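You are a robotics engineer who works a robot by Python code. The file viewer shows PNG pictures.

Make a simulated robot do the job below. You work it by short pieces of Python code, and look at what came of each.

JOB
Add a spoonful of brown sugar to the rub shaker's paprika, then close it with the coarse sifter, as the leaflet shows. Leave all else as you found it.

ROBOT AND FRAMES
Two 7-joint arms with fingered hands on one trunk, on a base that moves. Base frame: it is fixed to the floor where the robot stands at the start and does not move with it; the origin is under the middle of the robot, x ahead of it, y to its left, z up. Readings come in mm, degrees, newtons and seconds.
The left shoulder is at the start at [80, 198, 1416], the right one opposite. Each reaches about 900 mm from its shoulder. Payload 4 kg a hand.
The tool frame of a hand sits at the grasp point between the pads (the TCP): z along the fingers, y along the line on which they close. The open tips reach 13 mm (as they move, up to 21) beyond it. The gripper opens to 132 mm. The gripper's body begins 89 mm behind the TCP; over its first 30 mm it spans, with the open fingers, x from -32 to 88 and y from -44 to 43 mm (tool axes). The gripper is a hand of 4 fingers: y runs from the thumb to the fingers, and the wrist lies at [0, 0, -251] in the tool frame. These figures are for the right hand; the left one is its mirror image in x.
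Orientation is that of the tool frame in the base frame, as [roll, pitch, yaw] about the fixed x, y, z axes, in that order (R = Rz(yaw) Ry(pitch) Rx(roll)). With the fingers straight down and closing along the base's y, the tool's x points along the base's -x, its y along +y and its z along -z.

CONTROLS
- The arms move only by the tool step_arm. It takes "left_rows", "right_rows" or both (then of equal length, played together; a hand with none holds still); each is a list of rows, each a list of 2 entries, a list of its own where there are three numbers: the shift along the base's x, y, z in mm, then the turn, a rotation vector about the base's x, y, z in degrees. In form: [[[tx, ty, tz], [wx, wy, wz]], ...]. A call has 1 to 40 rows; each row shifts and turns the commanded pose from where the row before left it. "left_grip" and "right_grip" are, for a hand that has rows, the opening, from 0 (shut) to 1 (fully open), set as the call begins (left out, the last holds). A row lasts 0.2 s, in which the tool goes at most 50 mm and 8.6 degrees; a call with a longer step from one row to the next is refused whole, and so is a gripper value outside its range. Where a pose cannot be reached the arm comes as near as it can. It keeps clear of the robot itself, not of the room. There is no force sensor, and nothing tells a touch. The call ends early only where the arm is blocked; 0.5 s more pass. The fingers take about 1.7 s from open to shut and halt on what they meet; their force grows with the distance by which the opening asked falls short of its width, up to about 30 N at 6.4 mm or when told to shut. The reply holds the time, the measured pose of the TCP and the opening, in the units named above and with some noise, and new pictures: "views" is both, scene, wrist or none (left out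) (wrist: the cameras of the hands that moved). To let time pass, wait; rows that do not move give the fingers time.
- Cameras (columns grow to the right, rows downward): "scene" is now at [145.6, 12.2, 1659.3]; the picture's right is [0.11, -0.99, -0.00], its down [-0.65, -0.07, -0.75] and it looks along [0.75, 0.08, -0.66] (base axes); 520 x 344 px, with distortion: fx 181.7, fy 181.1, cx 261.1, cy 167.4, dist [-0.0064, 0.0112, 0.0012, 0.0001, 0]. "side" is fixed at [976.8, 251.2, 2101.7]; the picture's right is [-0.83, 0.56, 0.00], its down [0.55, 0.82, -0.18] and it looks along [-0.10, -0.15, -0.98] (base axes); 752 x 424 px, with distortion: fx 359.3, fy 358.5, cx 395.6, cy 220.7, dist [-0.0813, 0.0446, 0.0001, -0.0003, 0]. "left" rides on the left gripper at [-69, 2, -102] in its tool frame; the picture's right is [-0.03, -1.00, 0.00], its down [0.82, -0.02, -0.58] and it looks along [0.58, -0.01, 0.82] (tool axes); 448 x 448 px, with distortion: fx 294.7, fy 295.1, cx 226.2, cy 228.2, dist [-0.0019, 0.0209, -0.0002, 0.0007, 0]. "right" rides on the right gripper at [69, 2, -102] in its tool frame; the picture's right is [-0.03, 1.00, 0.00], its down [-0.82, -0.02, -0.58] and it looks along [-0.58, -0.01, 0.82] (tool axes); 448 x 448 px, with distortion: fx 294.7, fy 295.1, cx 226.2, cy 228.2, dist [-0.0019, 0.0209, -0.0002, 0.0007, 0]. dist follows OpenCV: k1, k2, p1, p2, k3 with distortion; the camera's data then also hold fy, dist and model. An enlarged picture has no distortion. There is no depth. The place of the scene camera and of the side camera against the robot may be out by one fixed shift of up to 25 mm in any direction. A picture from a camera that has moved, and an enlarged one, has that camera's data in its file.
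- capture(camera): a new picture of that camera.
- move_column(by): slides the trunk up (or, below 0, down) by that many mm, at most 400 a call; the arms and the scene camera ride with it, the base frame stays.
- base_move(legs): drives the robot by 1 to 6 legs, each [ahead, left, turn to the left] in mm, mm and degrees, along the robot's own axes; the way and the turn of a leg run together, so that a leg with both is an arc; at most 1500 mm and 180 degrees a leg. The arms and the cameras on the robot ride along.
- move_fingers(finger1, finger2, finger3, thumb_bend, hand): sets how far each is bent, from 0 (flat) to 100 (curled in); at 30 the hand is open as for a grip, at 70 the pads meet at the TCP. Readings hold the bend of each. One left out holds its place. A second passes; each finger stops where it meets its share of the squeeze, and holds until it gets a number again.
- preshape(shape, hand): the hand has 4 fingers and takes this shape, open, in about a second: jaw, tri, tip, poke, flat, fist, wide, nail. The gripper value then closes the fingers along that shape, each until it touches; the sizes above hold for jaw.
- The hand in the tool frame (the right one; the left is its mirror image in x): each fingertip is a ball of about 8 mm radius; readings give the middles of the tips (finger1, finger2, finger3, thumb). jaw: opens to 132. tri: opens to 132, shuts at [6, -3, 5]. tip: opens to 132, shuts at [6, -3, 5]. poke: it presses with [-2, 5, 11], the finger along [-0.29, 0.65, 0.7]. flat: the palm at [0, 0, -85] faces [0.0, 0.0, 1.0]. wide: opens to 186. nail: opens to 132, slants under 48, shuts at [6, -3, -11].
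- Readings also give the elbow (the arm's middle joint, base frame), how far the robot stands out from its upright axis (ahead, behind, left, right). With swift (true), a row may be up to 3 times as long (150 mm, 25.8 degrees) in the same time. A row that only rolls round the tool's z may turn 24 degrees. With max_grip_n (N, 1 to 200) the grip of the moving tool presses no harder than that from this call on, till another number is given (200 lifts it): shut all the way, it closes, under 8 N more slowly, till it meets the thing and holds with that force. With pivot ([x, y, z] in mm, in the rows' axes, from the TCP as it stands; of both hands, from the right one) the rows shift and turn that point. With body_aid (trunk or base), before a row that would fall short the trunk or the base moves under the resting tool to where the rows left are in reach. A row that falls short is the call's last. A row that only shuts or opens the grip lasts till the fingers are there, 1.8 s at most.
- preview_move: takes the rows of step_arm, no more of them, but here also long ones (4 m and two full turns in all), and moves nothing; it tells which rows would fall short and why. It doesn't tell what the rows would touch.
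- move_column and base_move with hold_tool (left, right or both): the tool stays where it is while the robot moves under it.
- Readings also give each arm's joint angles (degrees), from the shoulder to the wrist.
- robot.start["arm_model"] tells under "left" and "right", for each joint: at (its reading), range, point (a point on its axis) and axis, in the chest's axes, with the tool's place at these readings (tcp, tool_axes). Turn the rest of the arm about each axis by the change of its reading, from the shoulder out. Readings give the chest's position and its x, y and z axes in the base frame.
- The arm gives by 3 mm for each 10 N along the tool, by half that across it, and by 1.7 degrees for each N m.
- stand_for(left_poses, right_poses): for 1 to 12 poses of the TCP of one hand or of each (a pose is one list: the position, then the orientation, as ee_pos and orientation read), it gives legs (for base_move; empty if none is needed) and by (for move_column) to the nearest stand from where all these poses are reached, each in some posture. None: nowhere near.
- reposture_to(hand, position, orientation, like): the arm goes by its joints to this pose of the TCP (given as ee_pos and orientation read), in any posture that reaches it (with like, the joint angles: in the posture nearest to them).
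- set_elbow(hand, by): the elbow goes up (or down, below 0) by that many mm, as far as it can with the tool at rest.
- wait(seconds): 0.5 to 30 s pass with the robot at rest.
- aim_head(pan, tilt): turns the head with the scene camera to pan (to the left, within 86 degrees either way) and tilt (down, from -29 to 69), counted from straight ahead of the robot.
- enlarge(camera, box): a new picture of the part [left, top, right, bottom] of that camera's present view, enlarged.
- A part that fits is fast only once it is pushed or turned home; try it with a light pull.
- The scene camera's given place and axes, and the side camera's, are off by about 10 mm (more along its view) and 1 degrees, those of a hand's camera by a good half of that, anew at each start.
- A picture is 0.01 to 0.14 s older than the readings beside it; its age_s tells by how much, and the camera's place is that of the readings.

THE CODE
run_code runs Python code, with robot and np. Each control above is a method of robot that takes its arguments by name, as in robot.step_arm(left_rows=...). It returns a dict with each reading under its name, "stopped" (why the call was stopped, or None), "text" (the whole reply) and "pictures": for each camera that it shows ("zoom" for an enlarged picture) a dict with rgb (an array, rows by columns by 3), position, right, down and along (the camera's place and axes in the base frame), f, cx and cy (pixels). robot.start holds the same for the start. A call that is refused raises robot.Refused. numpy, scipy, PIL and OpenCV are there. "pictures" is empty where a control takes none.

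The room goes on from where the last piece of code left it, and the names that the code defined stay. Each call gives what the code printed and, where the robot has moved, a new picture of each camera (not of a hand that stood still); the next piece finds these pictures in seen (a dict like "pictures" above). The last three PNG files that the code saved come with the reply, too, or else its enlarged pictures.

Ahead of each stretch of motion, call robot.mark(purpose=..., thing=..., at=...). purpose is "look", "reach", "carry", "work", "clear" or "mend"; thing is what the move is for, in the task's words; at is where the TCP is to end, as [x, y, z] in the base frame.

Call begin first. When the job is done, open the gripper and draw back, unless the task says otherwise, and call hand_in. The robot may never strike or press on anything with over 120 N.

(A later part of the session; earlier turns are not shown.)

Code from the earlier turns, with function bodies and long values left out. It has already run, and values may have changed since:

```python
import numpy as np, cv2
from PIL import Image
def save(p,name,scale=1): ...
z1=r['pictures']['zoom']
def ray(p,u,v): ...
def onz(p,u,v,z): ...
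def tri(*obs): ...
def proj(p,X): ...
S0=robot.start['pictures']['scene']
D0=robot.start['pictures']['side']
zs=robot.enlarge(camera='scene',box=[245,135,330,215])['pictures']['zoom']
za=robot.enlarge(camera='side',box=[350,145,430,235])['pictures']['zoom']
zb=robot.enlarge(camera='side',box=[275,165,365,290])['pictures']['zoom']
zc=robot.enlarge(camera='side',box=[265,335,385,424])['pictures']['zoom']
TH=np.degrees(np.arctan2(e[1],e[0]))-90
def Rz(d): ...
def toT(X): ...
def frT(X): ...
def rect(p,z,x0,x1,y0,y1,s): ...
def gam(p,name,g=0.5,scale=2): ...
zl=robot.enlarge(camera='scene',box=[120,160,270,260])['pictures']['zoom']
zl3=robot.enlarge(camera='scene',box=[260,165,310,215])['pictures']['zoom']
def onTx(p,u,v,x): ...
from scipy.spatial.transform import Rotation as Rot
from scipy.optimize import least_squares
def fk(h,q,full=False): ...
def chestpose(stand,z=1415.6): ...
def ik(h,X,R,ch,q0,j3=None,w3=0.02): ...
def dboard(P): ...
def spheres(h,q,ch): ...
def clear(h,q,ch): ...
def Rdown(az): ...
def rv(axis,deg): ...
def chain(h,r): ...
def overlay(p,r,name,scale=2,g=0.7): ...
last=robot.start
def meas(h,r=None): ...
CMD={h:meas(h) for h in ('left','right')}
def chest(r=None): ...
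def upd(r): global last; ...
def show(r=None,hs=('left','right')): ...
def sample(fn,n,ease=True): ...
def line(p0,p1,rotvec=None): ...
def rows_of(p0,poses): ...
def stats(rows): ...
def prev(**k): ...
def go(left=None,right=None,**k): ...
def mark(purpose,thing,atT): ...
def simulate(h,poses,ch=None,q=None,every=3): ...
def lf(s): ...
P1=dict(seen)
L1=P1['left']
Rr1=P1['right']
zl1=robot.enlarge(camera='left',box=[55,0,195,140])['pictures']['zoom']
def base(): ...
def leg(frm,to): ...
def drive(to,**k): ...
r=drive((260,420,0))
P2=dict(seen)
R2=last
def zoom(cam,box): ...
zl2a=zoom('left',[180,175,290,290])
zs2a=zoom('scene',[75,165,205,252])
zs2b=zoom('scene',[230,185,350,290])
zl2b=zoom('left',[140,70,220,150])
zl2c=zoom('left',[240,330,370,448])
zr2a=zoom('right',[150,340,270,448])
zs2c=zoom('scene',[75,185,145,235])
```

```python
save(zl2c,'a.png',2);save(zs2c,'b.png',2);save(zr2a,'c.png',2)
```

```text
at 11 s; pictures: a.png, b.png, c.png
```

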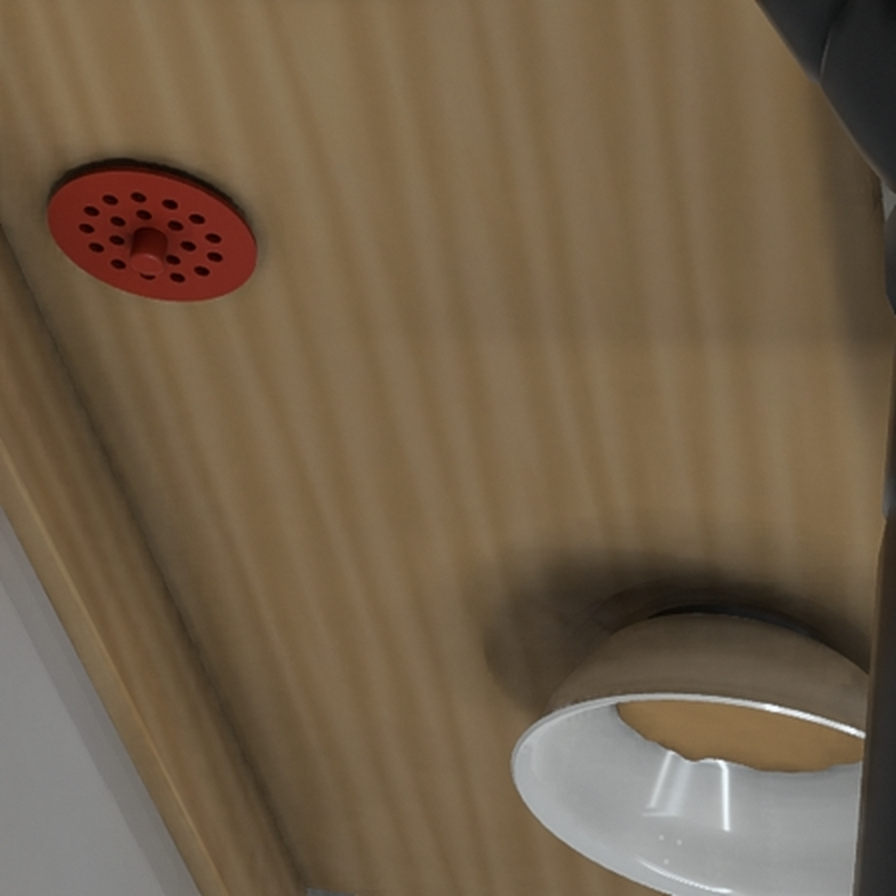

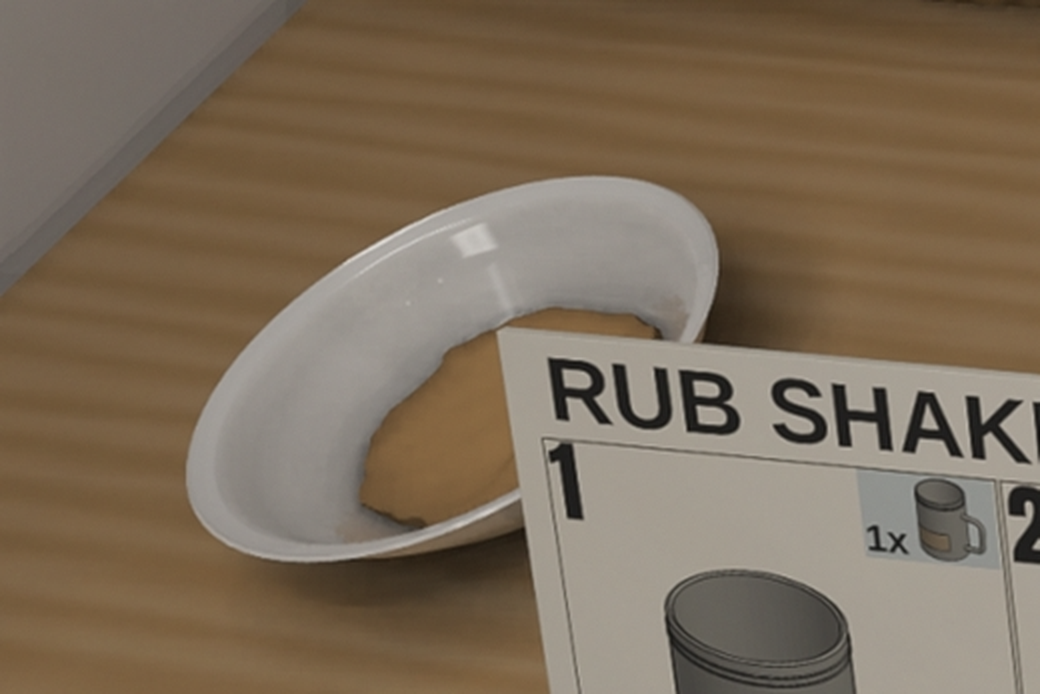

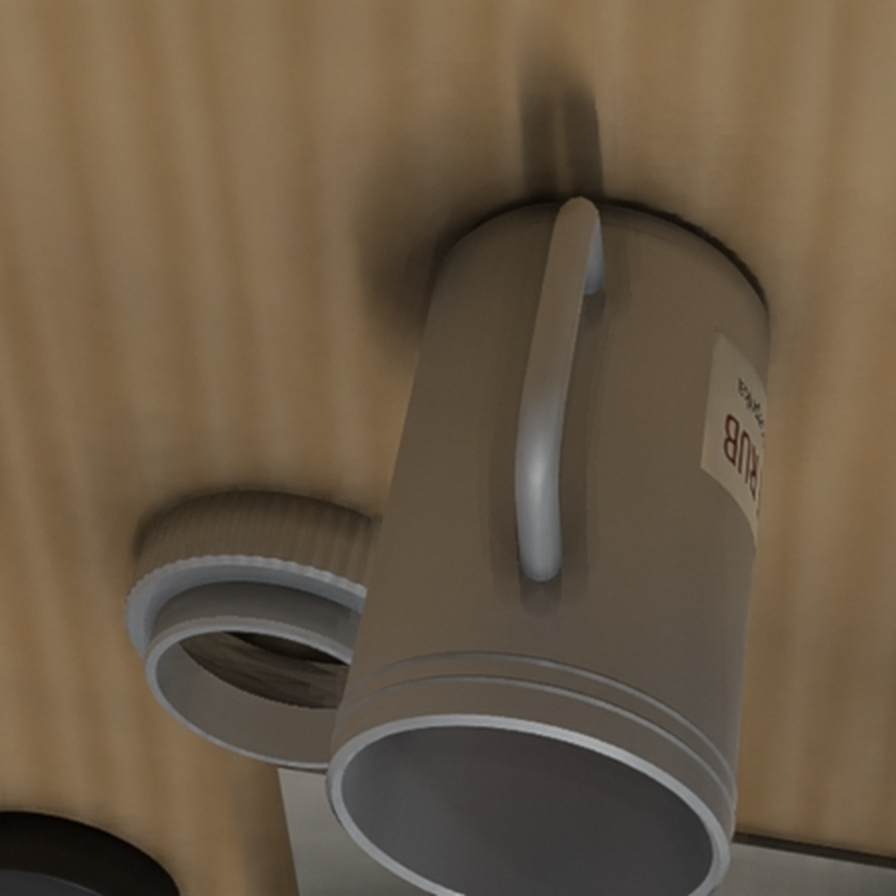

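```python
save(zl2b,'a.png',2)
zl2f=zoom('left',[130,110,350,330]);gam(zl2f,'b.png',0.5,2.5)
zr2b=zoom('right',[340,70,420,150]);zs2d=zoom('scene',[370,300,430,344]);zs2e=zoom('scene',[100,250,180,310])
zd1=zoom('side',[390,50,490,100]);zd2=zoom('side',[400,300,490,350])
def tile(ps,name,s=1):
    ims=[Image.fromarray(p['rgb'].astype(np.uint8)) for p in ps]
    W=Image.new('RGB',(1520,900))
    pos=[(0,0),(760,0),(0,450),(760,450)]
    for im,xy in zip(ims,pos): W.paste(im,xy)
    W.save(name)
tile([zr2b,zs2d,zs2e,zd1],'c.png')
```

```text
at 11 s; pictures: a.png, b.png, c.png
```

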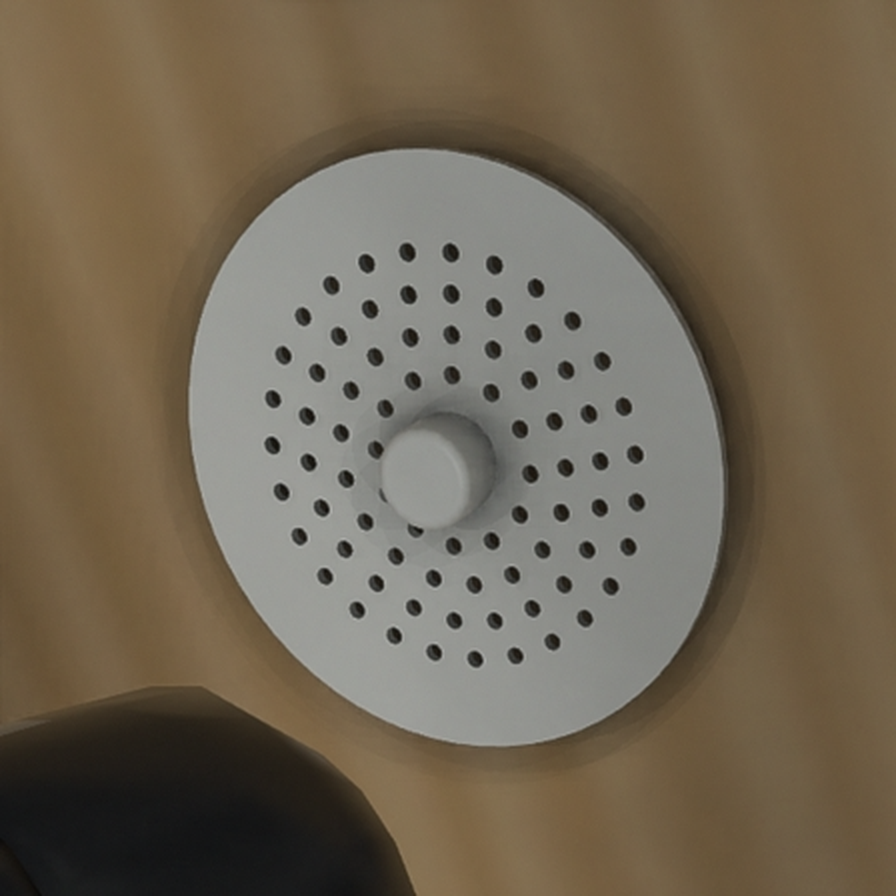

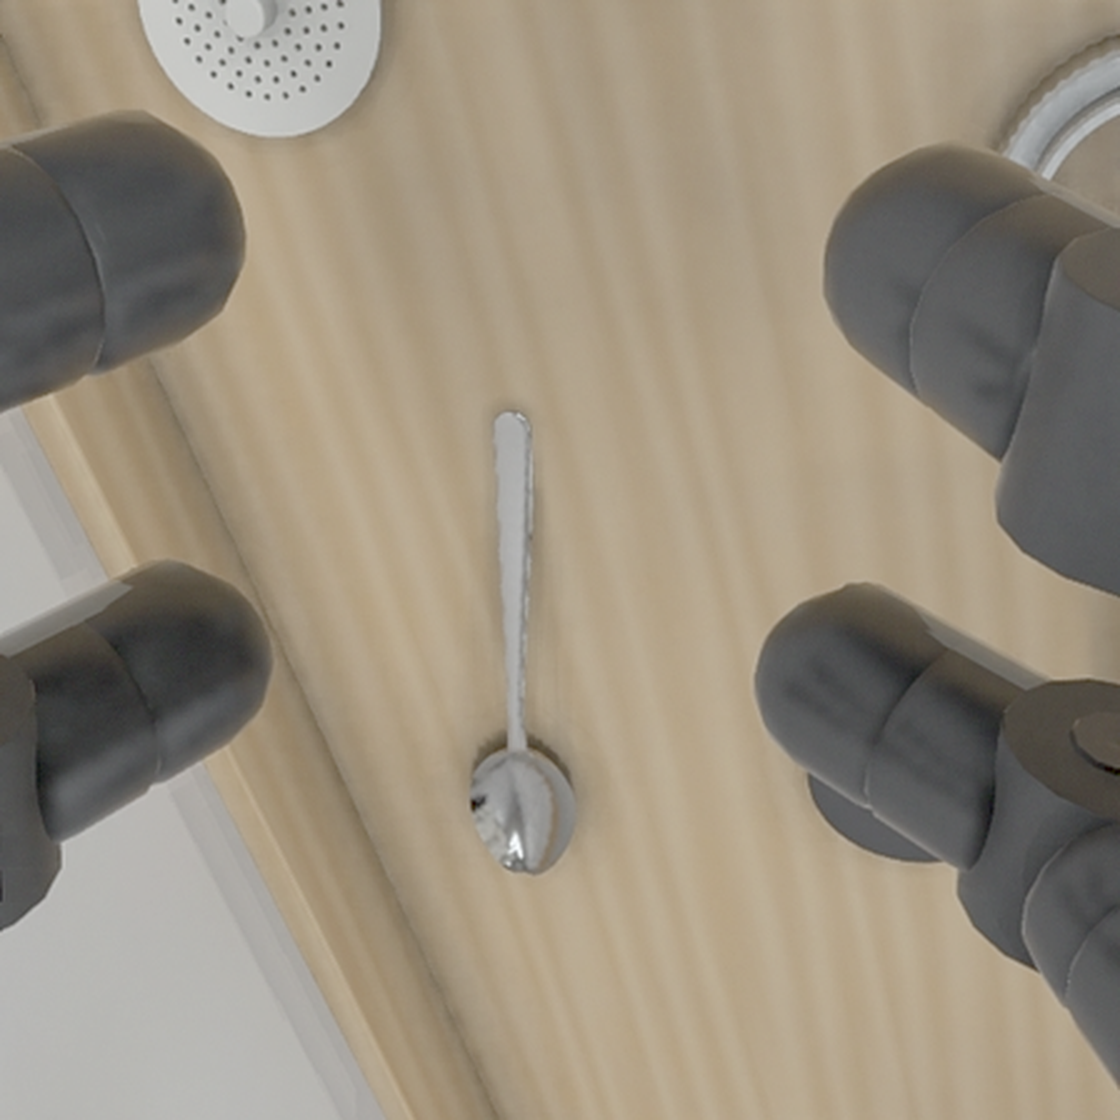

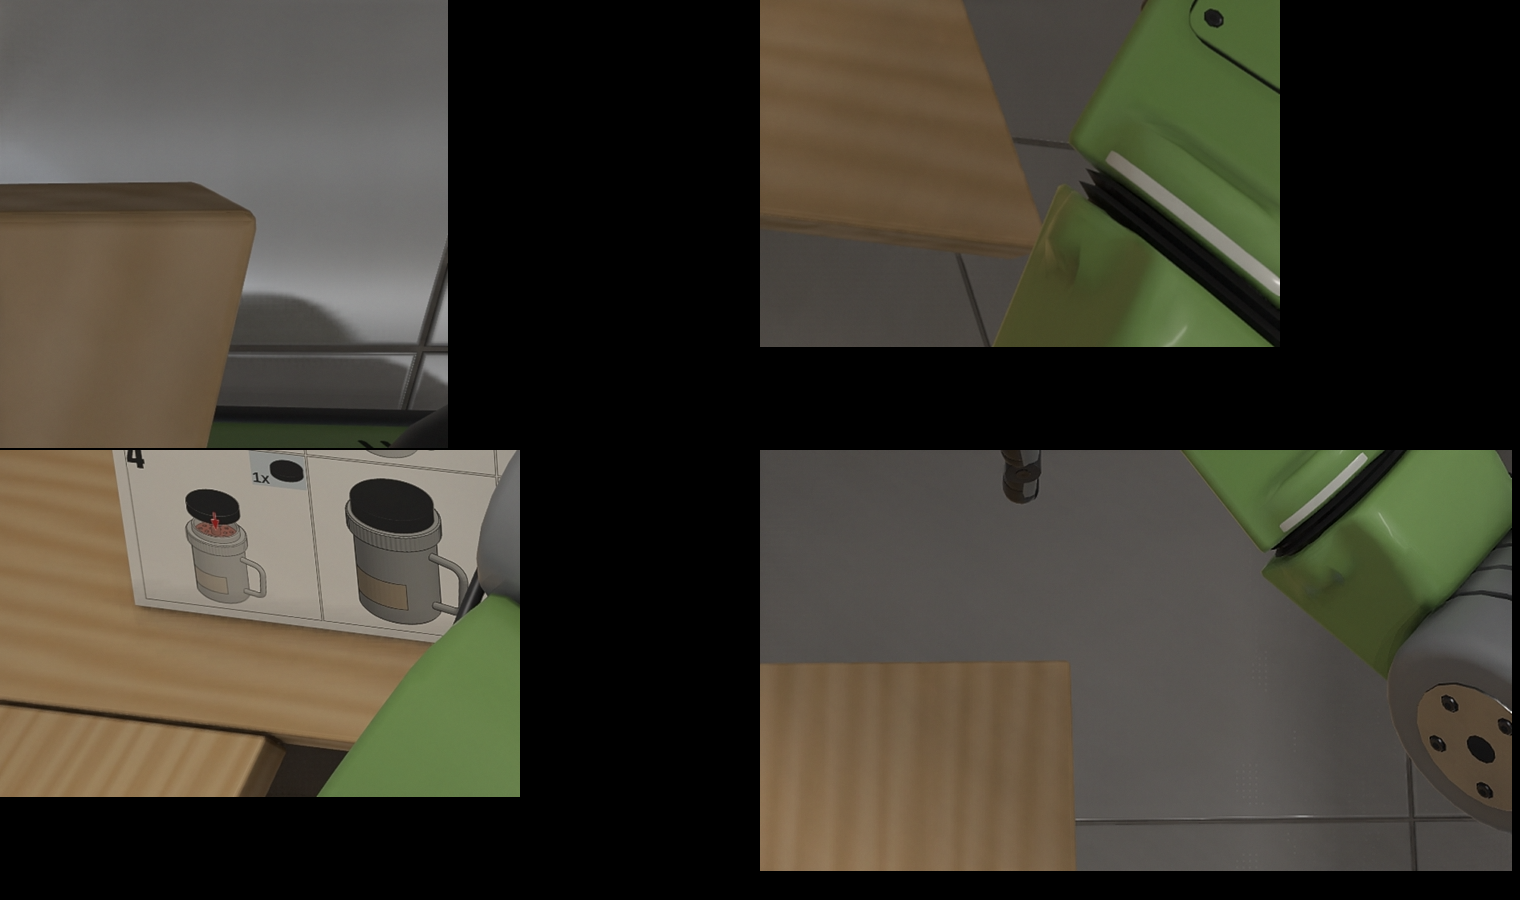

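```python
R0p=robot.start['pictures']['right']
OBS=[]  # (name, cam, state, pic, u, v, sigma px)
def ob(n,cam,stt,p,u,v,s=1,sg=1.0): OBS.append((n,cam,stt,p,(u+.5)/s-.5,(v+.5)/s-.5,sg))
ob('wknob','scene',0,zs,362,138);ob('wknob','side',0,zb,494,99,1.5);ob('wknob','scene',2,zs2b,537,160,2.5);ob('wknob','left',2,zl2b,424,478,2)
ob('rknob','side',0,zc,343,163,1.5);ob('rknob','scene',2,zs2a,978,284,2.5);ob('rknob','left',2,zl2c,146,264,2)
ob('send','scene',0,zs,270,115.5,1,1.5);ob('send','side',0,zb,537,299,1.5);ob('send','left',2,zl2a,412,125,2)
ob('stip','scene',0,zs,192,51,1,2);ob('stip','side',0,zb,444,576,1.5,2);ob('stip','left',2,zl2a,434,832,2,2);ob('stip','scene',2,zs2b,48,107,2.5,3)
ob('btl','scene',2,zs2c,498,330,2);ob('btl','scene',0,z1,164,34);ob('btl','side',0,zc,889,373,1.5,2)
ob('btr','scene',0,zs,144,27);ob('btr','side',0,zb,835,335,1.5,2)
ob('bbr','scene',0,zs,78,235);ob('bbr','side',0,zb,1073,386,1.5);ob('bbr','left',1,L1,446,560,2.5,1.5)
ob('bbl','scene',0,z1,124,207);ob('bbl','scene',2,zs2e,135,154);ob('bbl','left',1,L1,383,848,2.5,1)
ob('corner','side',0,zd1,309,211);ob('corner','right',0,R0p,129,161.5,1,1);ob('corner','right',1,Rr1,463,437,2,1);ob('corner','right',2,zr2b,257,216,1,2);ob('corner','scene',0,S0,356,277,1,1)
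ob('t2c','left',1,L1,458,796,2.5,1);ob('t2c','side',0,D0,441,325,1,1);ob('t2c','scene',0,zl,601,101,2,2);ob('t2c','scene',2,zs2e,269,287,1,3)
ob('lipend','scene',2,zs2b,1189,115,2.5,2);ob('lipend','side',0,D0,291,77,1,1.5)
CIR=[] # (name,cam,state,pic,pts,sigma)
def cir(n,cam,stt,p,pts,s=1,sg=1.0): CIR.append((n,cam,stt,p,(np.array(pts,float)+.5)/s-.5,sg))
cir('shaker','left',1,zl1,[(128,470),(270,298),(511,580),(380,757),(175,640),(440,395),(180,335),(460,720)],2,1.5)
cir('shaker','scene',0,zl3,[(477,315),(580,241),(682,320),(580,392)],2)
cir('shaker','side',0,za,[(512,168),(590,94),(669,170),(590,245)],1.5)
cir('shaker','scene',2,zs2b,[(494,612),(572,533),(658,625),(582,705)],2.5)
cir('shaker','right',2,zr2a,[(327,780),(480,715),(732,860),(640,757),(400,870)],2,1.5)
cir('ringtop','scene',0,zl3,[(323,172),(400,117),(477,174),(400,228)],2)
cir('ringtop','side',0,za,[(360,487),(428,419),(496,487),(428,555)],1.5)
cir('ringtop','right',2,zr2a,[(145,668),(245,616),(330,630),(230,750),(320,770)],2,1.5)
cir('ringtop','scene',2,zs2b,[(320,431),(378,487),(310,553)],2.5)
cir('white','left',2,zl2b,[(189,400),(415,149),(724,490),(495,747),(260,625),(650,278)],2)
cir('white','side',0,zb,[(444,104),(498,52),(550,103),(497,155)],1.5)
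cir('white','scene',2,zs2b,[(478,174),(536,124),(595,175),(538,220)],2.5)
cir('red','left',2,zl2c,[(49,213),(120,169),(257,255),(185,301)],2)
cir('red','side',0,zc,[(272,160),(352,80),(426,156),(346,240)],1.5)
cir('red','scene',2,zs2a,[(915,310),(1008,245),(1051,278),(962,346)],2.5)
cir('bowl','left',2,zl2c,[(511,762),(660,693),(860,729),(670,892),(570,845)],2)
cir('bowl','scene',2,zs2c,[(186,475),(600,176),(718,265),(300,562),(350,258),(515,500),(230,360)],2)
cir('bowl','side',0,zc,[(668,591),(560,629),(777,629)],1.5)
cir('bowl','scene',0,z1,[(114,82),(150,55),(140,96)],1,2)
cir('captop','side',0,zb,[(625,526),(681,472),(736,525),(680,581)],1.5)
cir('captop','scene',0,zs,[(126,102),(150,88),(173,102),(149,117)],1)
FT=[] # fingertip obs (cam,pic,tool-position in base,u,v)
def tipsbase(h,r):
    R=Rot.from_euler('xyz',r[h+'_orientation'],degrees=True).as_matrix();return np.array(r[h+'_ee_pos'])+np.array(r[h+'_fingertips'])@R.T
tb=tipsbase('left',R2);print(proj(zl2f,tb)*2.5)
for X,(u,v) in zip(tb,[(130,232),(173,657),(852,682),(942,265)]): FT.append(('left',zl2f,X,(u+.5)/2.5-.5,(v+.5)/2.5-.5))
CAMS=['scene','side','left','right']
CAL={c:np.zeros(6) for c in CAMS};CAL['shift']=np.zeros(3);ODO={}
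def corr(p,cam,cal=None,odo=None):
    cal=cal or CAL;c=cal[cam];M=np.stack([p['right'],p['down'],p['along']],1)
    M2=M@Rot.from_rotvec(np.radians(c[3:])).as_matrix();pos=p['position']+M@c[:3]
    if cam in('scene','side'): pos=pos+cal['shift']
    if odo is not None and cam!='side':
        Q=Rz(odo[2]);M2=Q@M2;pos=Q@(pos-[600,100,0])+[600+odo[0],100+odo[1],0]
    q=dict(p);q.update(position=pos,right=M2[:,0],down=M2[:,1],along=M2[:,2]);return q
PT={};CC={}
def BA(odos=()):
    names=sorted({o[0] for o in OBS});cn=sorted({c[0] for c in CIR})
    for n in names:
        if n not in PT: PT[n]=tri(*[(corr(o[3],o[1]),o[4],o[5]) for o in OBS if o[0]==n])[0]
    for n in cn:
        if n not in CC:
            X=tri(*[(corr(c[3],c[1]),*c[4].mean(0)) for c in CIR if c[0]==n])[0];CC[n]=np.r_[X,35]
    x0=np.concatenate([CAL[c] for c in CAMS]+[CAL['shift']]+[ODO.get(s,np.zeros(3)) for s in odos]+[PT[n] for n in names]+[CC[n] for n in cn])
    def unpack(x):
        cal={c:x[6*i:6*i+6] for i,c in enumerate(CAMS)};cal['shift']=x[24:27];k=27
        od={s:x[k+3*i:k+3*i+3] for i,s in enumerate(odos)};k+=3*len(odos)
        pt={n:x[k+3*i:k+3*i+3] for i,n in enumerate(names)};k+=3*len(names)
        cc={n:x[k+4*i:k+4*i+4] for i,n in enumerate(cn)};return cal,od,pt,cc
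    def f(x,det=False):
        cal,od,pt,cc=unpack(x);E=[];N=[]
        for n,cam,s,p,u,v,sg in OBS:
            sg2=np.hypot(sg,p['f']*0.001)
            E.append((proj(corr(p,cam,cal,od.get(s)),pt[n])[0]-[u,v])/sg2);N.append((n,cam,s))
        for n,cam,s,p,P,sg in CIR:
            q=corr(p,cam,cal,od.get(s));c=cc[n];sg2=np.hypot(sg,p['f']*0.001)
            d=q['along']+np.outer((P[:,0]-q['cx'])/q['f'],q['right'])+np.outer((P[:,1]-q['cy'])/q['f'],q['down'])
            X=q['position']+d*((c[2]-q['position'][2])/d[:,2])[:,None];e=X-c[:3];r=np.linalg.norm(e,axis=1)[:,None];e=e/r
            t=np.stack([-e[:,1],e[:,0],0*e[:,0]],1);A=proj(q,c[:3]+e*c[3]);B=proj(q,c[:3]+e*c[3]+t*.5)-A;B/=np.linalg.norm(B,axis=1)[:,None]
            E.append(((P-A)[:,0]*B[:,1]-(P-A)[:,1]*B[:,0])/sg2);N.append((n,cam,s))
        for cam,p,X,u,v in FT:
            E.append((proj(corr(p,cam,cal),X)[0]-[u,v])/(p['f']*0.006));N.append(('tip',cam,0))
        if det: return list(zip(N,E))
        for c in CAMS:
            k=1 if c in('scene','side') else .5
            E.append(cal[c]/(k*np.array([6,6,10,.7,.7,.7])))
        E.append(cal['shift']/12)
        for s in odos: E.append(od[s]/[1,1,.1])
        return np.concatenate(E)
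    s=least_squares(f,x0,loss='soft_l1',f_scale=2)
    cal,od,pt,cc=unpack(s.x);CAL.update(cal);ODO.update(od);PT.update(pt);CC.update(cc)
    print('cost',round(s.cost,1),'n',len(s.fun));print({k:np.round(v,2).tolist() for k,v in CAL.items()},ODO)
    for n in names: print(n,toT(PT[n]))
    for n in cn: print(n,toT(CC[n][:3]),round(CC[n][3],1))
    for N,e in f(s.x,True):
        if np.abs(e).max()>2: print('  big',N,e)
BA(odos=(2,))
```

```text
[[144.4 346.9]
 [172.6 700. ]
 [790.6 725.7]
 [860.5 367.3]]
cost 29.2 n 203
{'scene': [8.82, 0.02, -7.78, -1.09, -0.22, 0.53], 'side': [1.63, 2.18, -0.46, -0.35, -0.37, -0.21], 'left': [-1.97, 5.34, 13.8, 0.16, -0.14, -0.62], 'right': [-1.46, 2.18, 5.24, -0.15, -0.26, -0.16], 'shift': [-4.98, -1.11, 6.12]} {2: array([ 0.1, -0.2,  0.1])}
bbl [ 592.1 1024.3  858.3]
bbr [587.7 599.8 867.1]
btl [ 738.6 1016.9 1125.2]
btr [ 736.1  601.8 1123. ]
corner [537.  -50.7 856.2]
lipend [1076.3  -39.1  876.4]
rknob [1023.   988.3  876.6]
send [963.5 536.3 863.5]
stip [1017.   729.9  872.4]
t2c [527.  882.2 860. ]
wknob [998.4 393.9 875. ]
bowl [ 853.7 1250.7  915. ] 83.4
captop [857.8 696.1 876.5] 37.4
red [1023.1  988.9  865.5] 37.7
ringtop [763.8 505.9 886.4] 34.4
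shaker [681.7 367.6 964.3] 37.9
white [997.8 394.  866.8] 38.0
  big ('shaker', 'left', 1) [-0.1 -0.5 -0.8  0.1 -2.6 -1.3  1.   0.9]
  big ('ringtop', 'right', 2) [ 0.2 -0.4 -2.3 -0.8 -1.1]
at 11 s; pictures: none, as the robot has not moved
```

```python
ZT=862
B0=np.array([588,600,862.]);BU=np.array([149,0,263.]);BV=np.array([0,422,0.])
def clear(h,q,ch):
    S=spheres(h,q,ch)
    return round(float((dboard(S[:,:3])-S[:,3]).min())),round(float((1097-S[:,0]-S[:,3]).min()))
D2=corr(P2['side'],'side')
for z in (60,150,250): print(z,toT(onz(D2,480,264,z))-np.r_[base()[:2],0], onz(corr(Rr1,'right'),365,143.5,z))
# sugar outline
for z in (880,885,890,895):
    A=[toT(onz(corr(zs2c,'scene'),u/2,v/2,z)) for u,v in [(362,480),(378,420),(445,358),(545,311),(630,315),(400,522)]]
    B=[toT(onz(corr(zl2c,'left'),u/2,v/2,z)) for u,v in [(620,715),(680,755),(800,771),(855,765)]]
    c=toT(CC['bowl'][:3]);print(z,np.array([np.linalg.norm((a-c)[:2]) for a in A+B]))
qL=np.array([-12.6,20,40,40,140,110,100.])
def spoonpose(tip,az,pitch,roll=0,L=140,h=0):
    d=np.array([np.cos(np.radians(az)),np.sin(np.radians(az)),0]);n=np.array([-d[1],d[0],0])
    R=rv(n,pitch)@rv(d,roll)@Rdown(az)
    return np.array(tip,float)-R@[L,0,h],R
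for stand in [(420,645,0),(435,645,0),(410,655,0)]:
    ch=chestpose(stand,1432);print(stand)
    C=np.array([854,1251,0.])
    L=[('spoon',(979,592,860),Rdown(74.6)),('red',(1023,989,872),Rdown(15)),('shaker',(682,368,980),Rdown(-60))]
    for az in (0,-20,30):
        d=np.array([np.cos(np.radians(az)),np.sin(np.radians(az)),0])
        L+=[('in%d'%az,*spoonpose(C-25*d+[0,0,875],az,45)),('mid',*spoonpose(C+40*d+[0,0,878],az,27)),('out',*spoonpose(C+65*d+[0,0,915],az,3))]
    for n,X,R in L:
        q,e=ik('left',X,R,ch,qL if n=='spoon' else qL*[1,1,1,1,1,1,0])
        print('  ',n,np.array(X),q,round(e,1),clear('left',q,ch))
```

```text
60 [-56.8 221.4  60. ] [  63.2 -234.3   60. ]
150 [-36.1 226.3 150. ] [  89.  -256.4  150. ]
250 [-13.2 231.8 250. ] [ 117.6 -281.   250. ]
880 [47.8 48.7 47.  47.5 47.1 48.4 48.5 49.3 45.8 49.6]
885 [46.  43.9 40.8 42.6 46.2 50.4 45.1 39.7 35.9 43.4]
890 [45.  39.5 34.6 38.2 46.1 53.  44.3 31.2 27.  39.4]
895 [44.7 35.6 28.4 34.2 46.7 56.  46.1 25.  20.6 38.3]
(420, 645, 0)
   spoon [979 592 860] [-27.6  37.   15.1  23.1 153.6  89.7 165.7] 0.0 (15, 66)
   red [1023  989  872] [ 15.6  35.8  17.   25.  152.2  92.9  61.6] 0.0 (32, 22)
   shaker [682 368 980] [-68.9  15.5  39.2  47.2 134.5 127.7  53.4] 0.0 (94, 363)
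   in0 [ 730. 1251.  974.] [ 45.   53.1   5.8  13.8  99.1 133.9  -4.2] 0.0 (74, 137)
   mid [ 769.3 1251.   941.6] [ 46.7  37.4  19.   27.  114.7 127.6  -3.2] 0.0 (44, 162)
   out [ 779.2 1251.   922.3] [ 54.3  15.1  35.2  43.2 138.2 117.1  -3.8] 0.0 (41, 253)
   in-20 [ 737.5 1293.4  974. ] [ 43.9  40.6  15.6  23.6  95.8 125.1 -17.9] 0.0 (39, 141)
   mid [ 774.4 1280.   941.6] [ 46.1  33.5  21.9  29.9 115.1 118.7 -16.7] 0.0 (34, 163)
   out [ 783.7 1276.6  922.3] [ 55.3  21.4  31.   39.  140.2 112.5 -22.2] 0.0 (53, 249)
   in30 [ 746.6 1189.   974. ] [ 47.3  64.7 -12.   18.7 105.1 149.7  10.5] 5.4 (91, 149)
   mid [ 780.6 1208.6  941.6] [ 48.   41.7  15.8  23.8 120.2 136.3  20. ] 0.0 (58, 166)
   out [ 789.2 1213.6  922.3] [ 51.4   9.2  39.   47.  137.2 121.3  26.8] 0.0 (25, 244)
(435, 645, 0)
   spoon [979 592 860] [-28.3  30.2  20.1  28.1 151.9  93.8 164.8] 0.0 (4, 66)
   red [1023  989  872] [ 16.   28.9  21.9  29.9 150.5  97.   59.5] 0.0 (17, 22)
   shaker [682 368 980] [-70.5  14.   40.2  48.2 134.  128.5  54.5] 0.0 (88, 363)
   in0 [ 730. 1251.  974.] [ 46.   43.5  13.4  21.4  92.1 141.6 -13.6] 0.0 (52, 137)
   mid [ 769.3 1251.   941.6] [ 47.9  32.7  22.4  30.4 112.4 130.4  -6.8] 0.0 (34, 162)
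   out [ 779.2 1251.   922.3] [ 55.7  12.5  36.9  44.9 137.6 118.2  -5.8] 0.0 (36, 253)
   in-20 [ 737.5 1293.4  974. ] [ 45.   35.   19.8  27.8  93.8 127.4 -21.9] 0.0 (27, 141)
   mid [ 774.4 1280.   941.6] [ 47.3  29.2  25.   33.  113.7 120.6 -19.6] 0.0 (25, 163)
   out [ 783.7 1276.6  922.3] [ 56.7  18.6  32.8  40.8 139.5 113.9 -24.4] 0.0 (46, 249)
   in30 [ 746.6 1189.   974. ] [ 48.4  61.9  -5.2  12.9 106.  147.8  11.3] 0.1 (97, 145)
   mid [ 780.6 1208.6  941.6] [ 49.2  36.5  19.7  27.7 116.3 140.9  15.2] 0.0 (47, 166)
   out [ 789.2 1213.6  922.3] [ 52.8   6.5  40.7  48.7 136.5 122.3  24.8] 0.0 (20, 244)
(410, 655, 0)
   spoon [979 592 860] [-28.   47.5   7.1  15.1 156.3  82.6 168.9] 0.0 (36, 66)
   red [1023  989  872] [ 14.3  39.9  13.9  21.9 153.3  90.3  64. ] 0.0 (39, 22)
   shaker [682 368 980] [-68.3  19.4  36.6  44.6 135.9 125.6  54.1] 0.0 (98, 363)
   in0 [ 730. 1251.  974.] [ 43.6  53.4   5.6  13.6  99.2 134.9  -3.5] 0.0 (76, 137)
   mid [ 769.3 1251.   941.6] [ 45.3  37.3  19.1  27.1 114.6 128.5  -2.4] 0.0 (47, 162)
   out [ 779.2 1251.   922.3] [ 52.7  14.5  35.6  43.6 138.1 117.5  -2.4] 0.0 (46, 253)
   in-20 [ 737.5 1293.4  974. ] [ 42.4  40.8  15.4  23.4  95.5 126.4 -17.5] 0.0 (42, 141)
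   mid [ 774.4 1280.   941.6] [ 44.7  33.4  21.9  29.9 114.8 119.7 -15.9] 0.0 (37, 163)
   out [ 783.7 1276.6  922.3] [ 53.8  20.6  31.5  39.5 140.  113.1 -21. ] 0.0 (58, 249)
   in30 [ 746.6 1189.   974. ] [ 45.9  64.7 -11.9  18.7 105.5 150.4  11.2] 5.2 (93, 149)
   mid [ 780.6 1208.6  941.6] [ 46.6  41.4  16.   24.  120.4 137.   21. ] 0.0 (61, 166)
   out [ 789.2 1213.6  922.3] [ 49.7   8.8  39.2  47.2 137.2 121.5  28.4] 0.0 (31, 244)
at 11 s; pictures: none, as the robot has not moved
```

```python
mark('reach','spoon',[979,592,862])
r=drive((414,652,0));show();print(chest()[0])
P3=dict(r['pictures']);R3=last
```

```text
leg [155.1 239.2   0.3]
t 14.1 stopped None base [420.7 652.4] 0.1 chest z 1433.2
left T [ 991.6  644.  1207. ] err [0. 0. 0.] rot err [0. 0. 0.] w 39.3 q [-22.9, 12.4, 74.1, 41.3, 117.3, 150.6, 120.7] clear (115, 72)
right T [ 812.6  203.6 1057.2] err [0. 0. 0.] rot err [0. 0. 0.] w 131.9 q [40.0, -30.5, 79.7, 66.7, 131.6, 134.5, -89.9] clear (214, 249)
[ 424.6  653.1 1433.2]
at 14 s; pictures: scene, right, left, side
```

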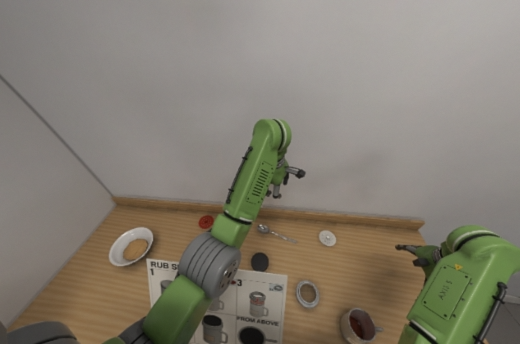

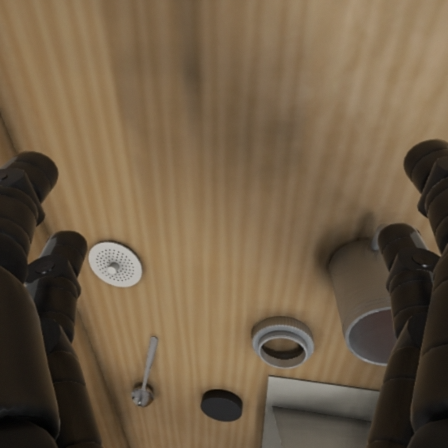

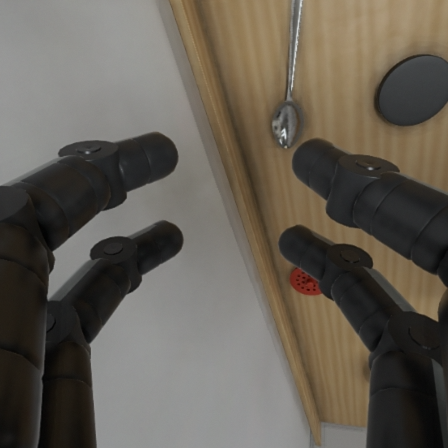

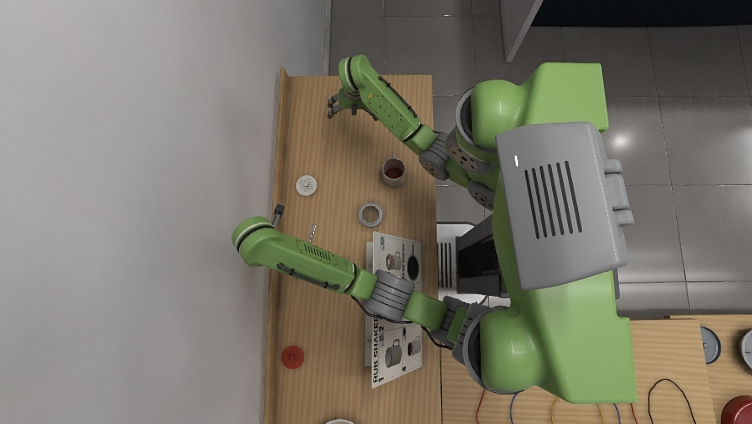

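```python
zs3a=zoom('scene',[245,210,310,255]);save(zs3a,'a.png',2.5)
zl3a=zoom('left',[215,0,375,160]);save(zl3a,'b.png',2.5)
zr3a=zoom('right',[105,330,185,412]);save(zr3a,'c.png',2.5)
zs3b=zoom('scene',[95,220,170,275]);zs3c=zoom('scene',[235,245,330,312]);zs3d=zoom('scene',[325,295,395,344])
zr3b=zoom('right',[190,305,330,445]);zr3c=zoom('right',[75,225,155,305]);zr3d=zoom('right',[305,220,415,380]);zl3b=zoom('left',[365,45,448,135])
```

```text
at 14 s; pictures: a.png, b.png, c.png
```

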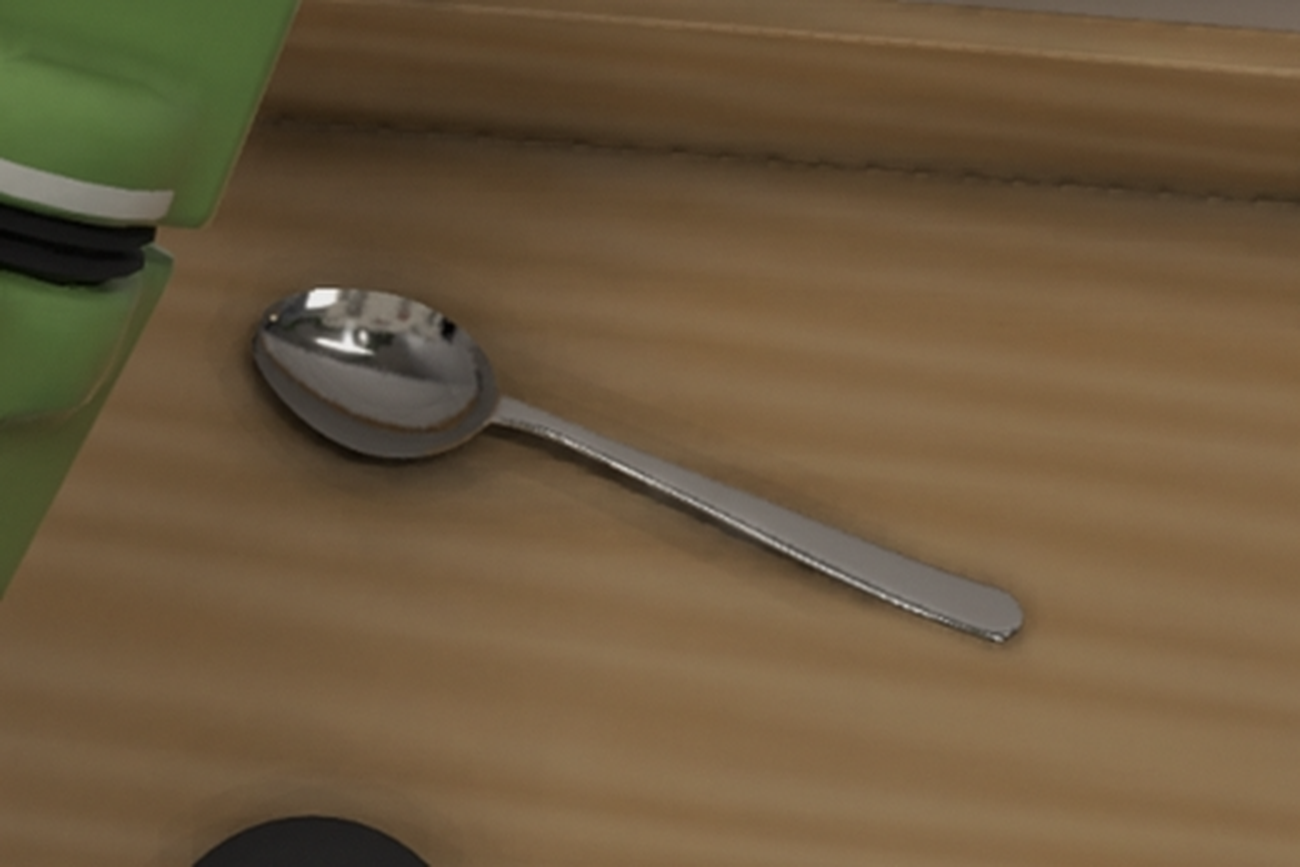

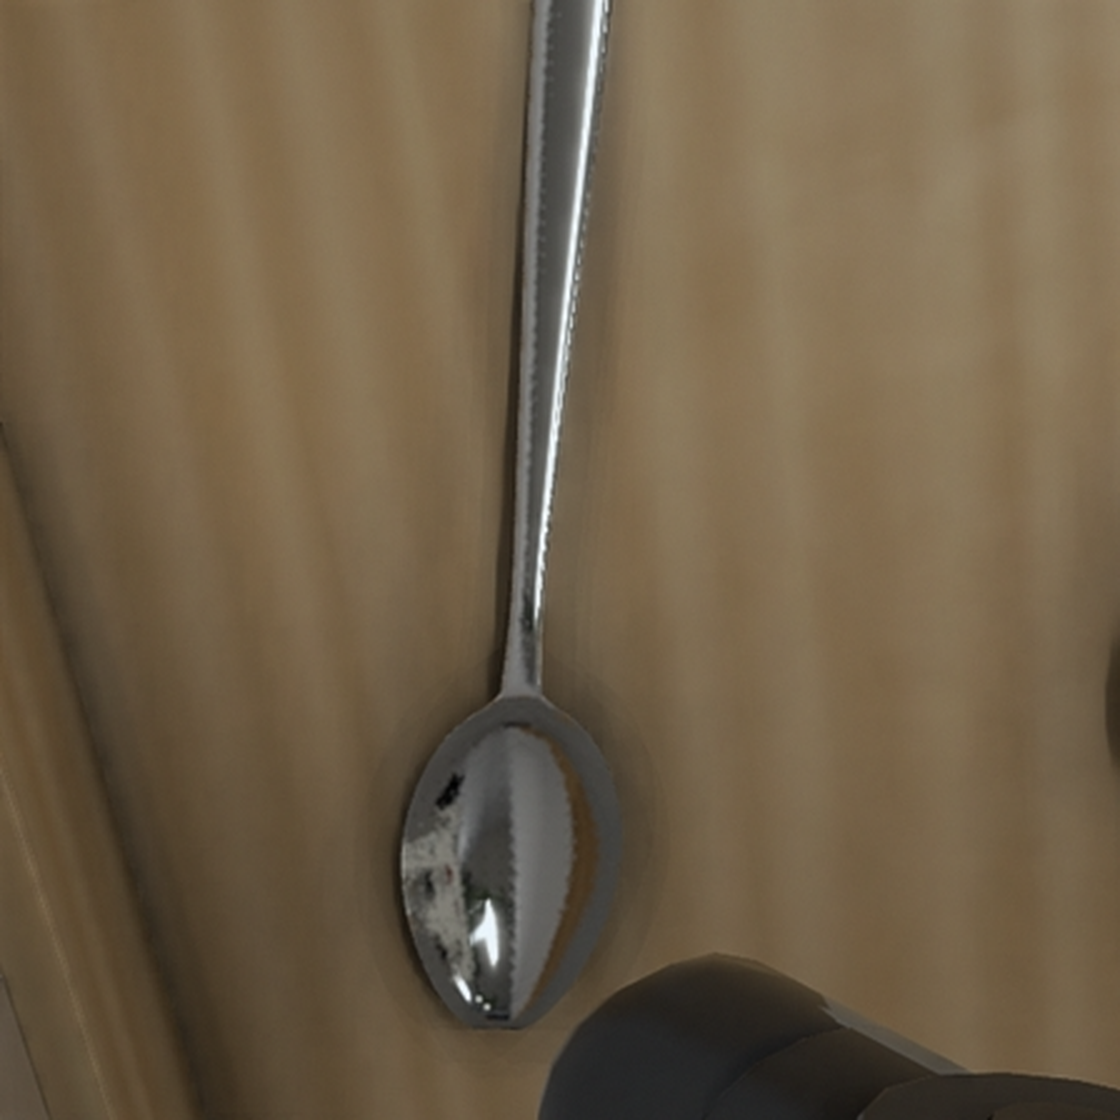

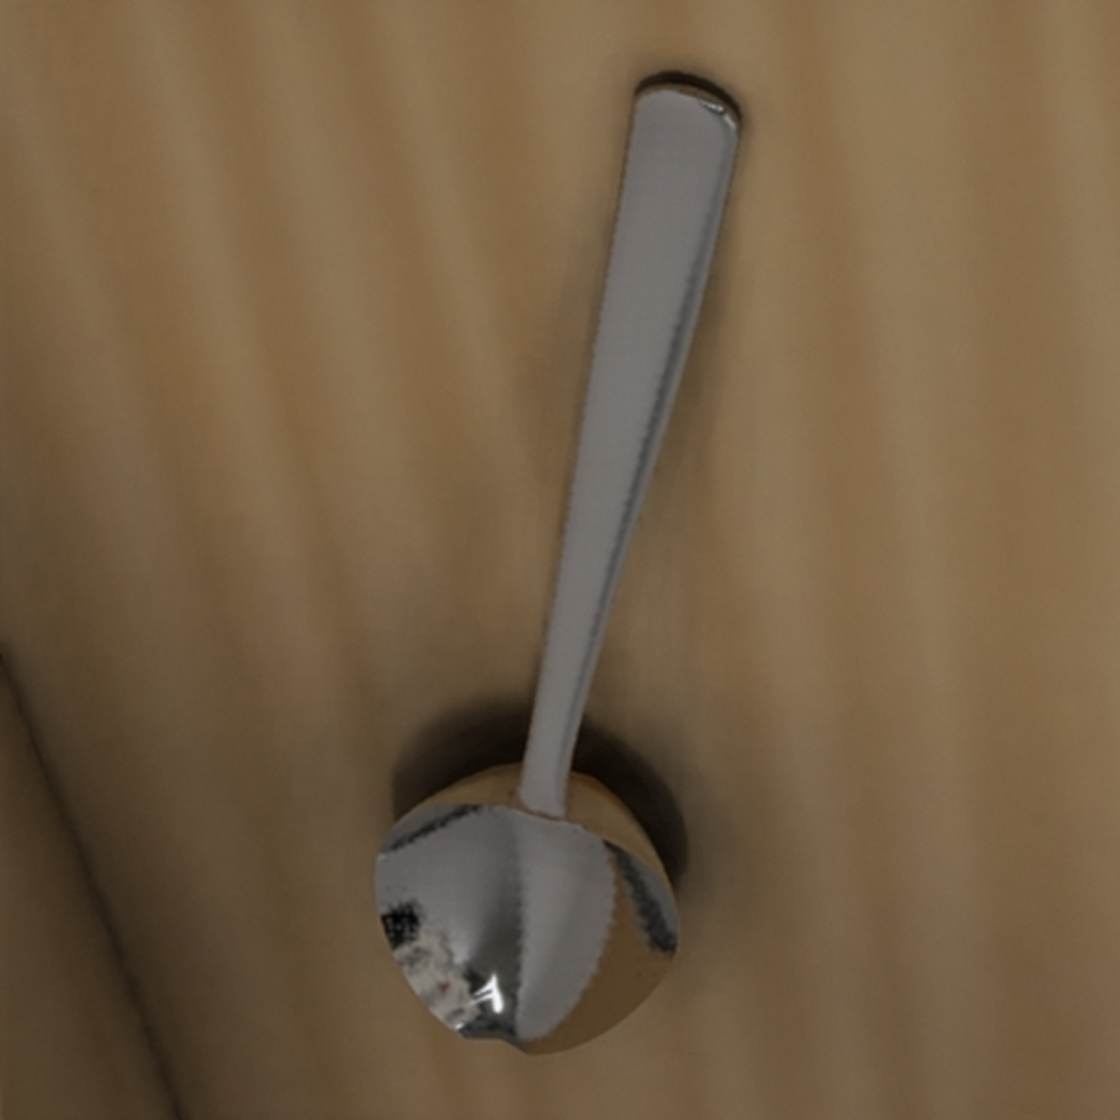

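```python
save(zs3b,'a.png',2);save(zr3b,'b.png',2.5);tile([zs3c,zs3d,zr3c,zl3b],'c.png')
```

```text
at 14 s; pictures: a.png, b.png, c.png
```

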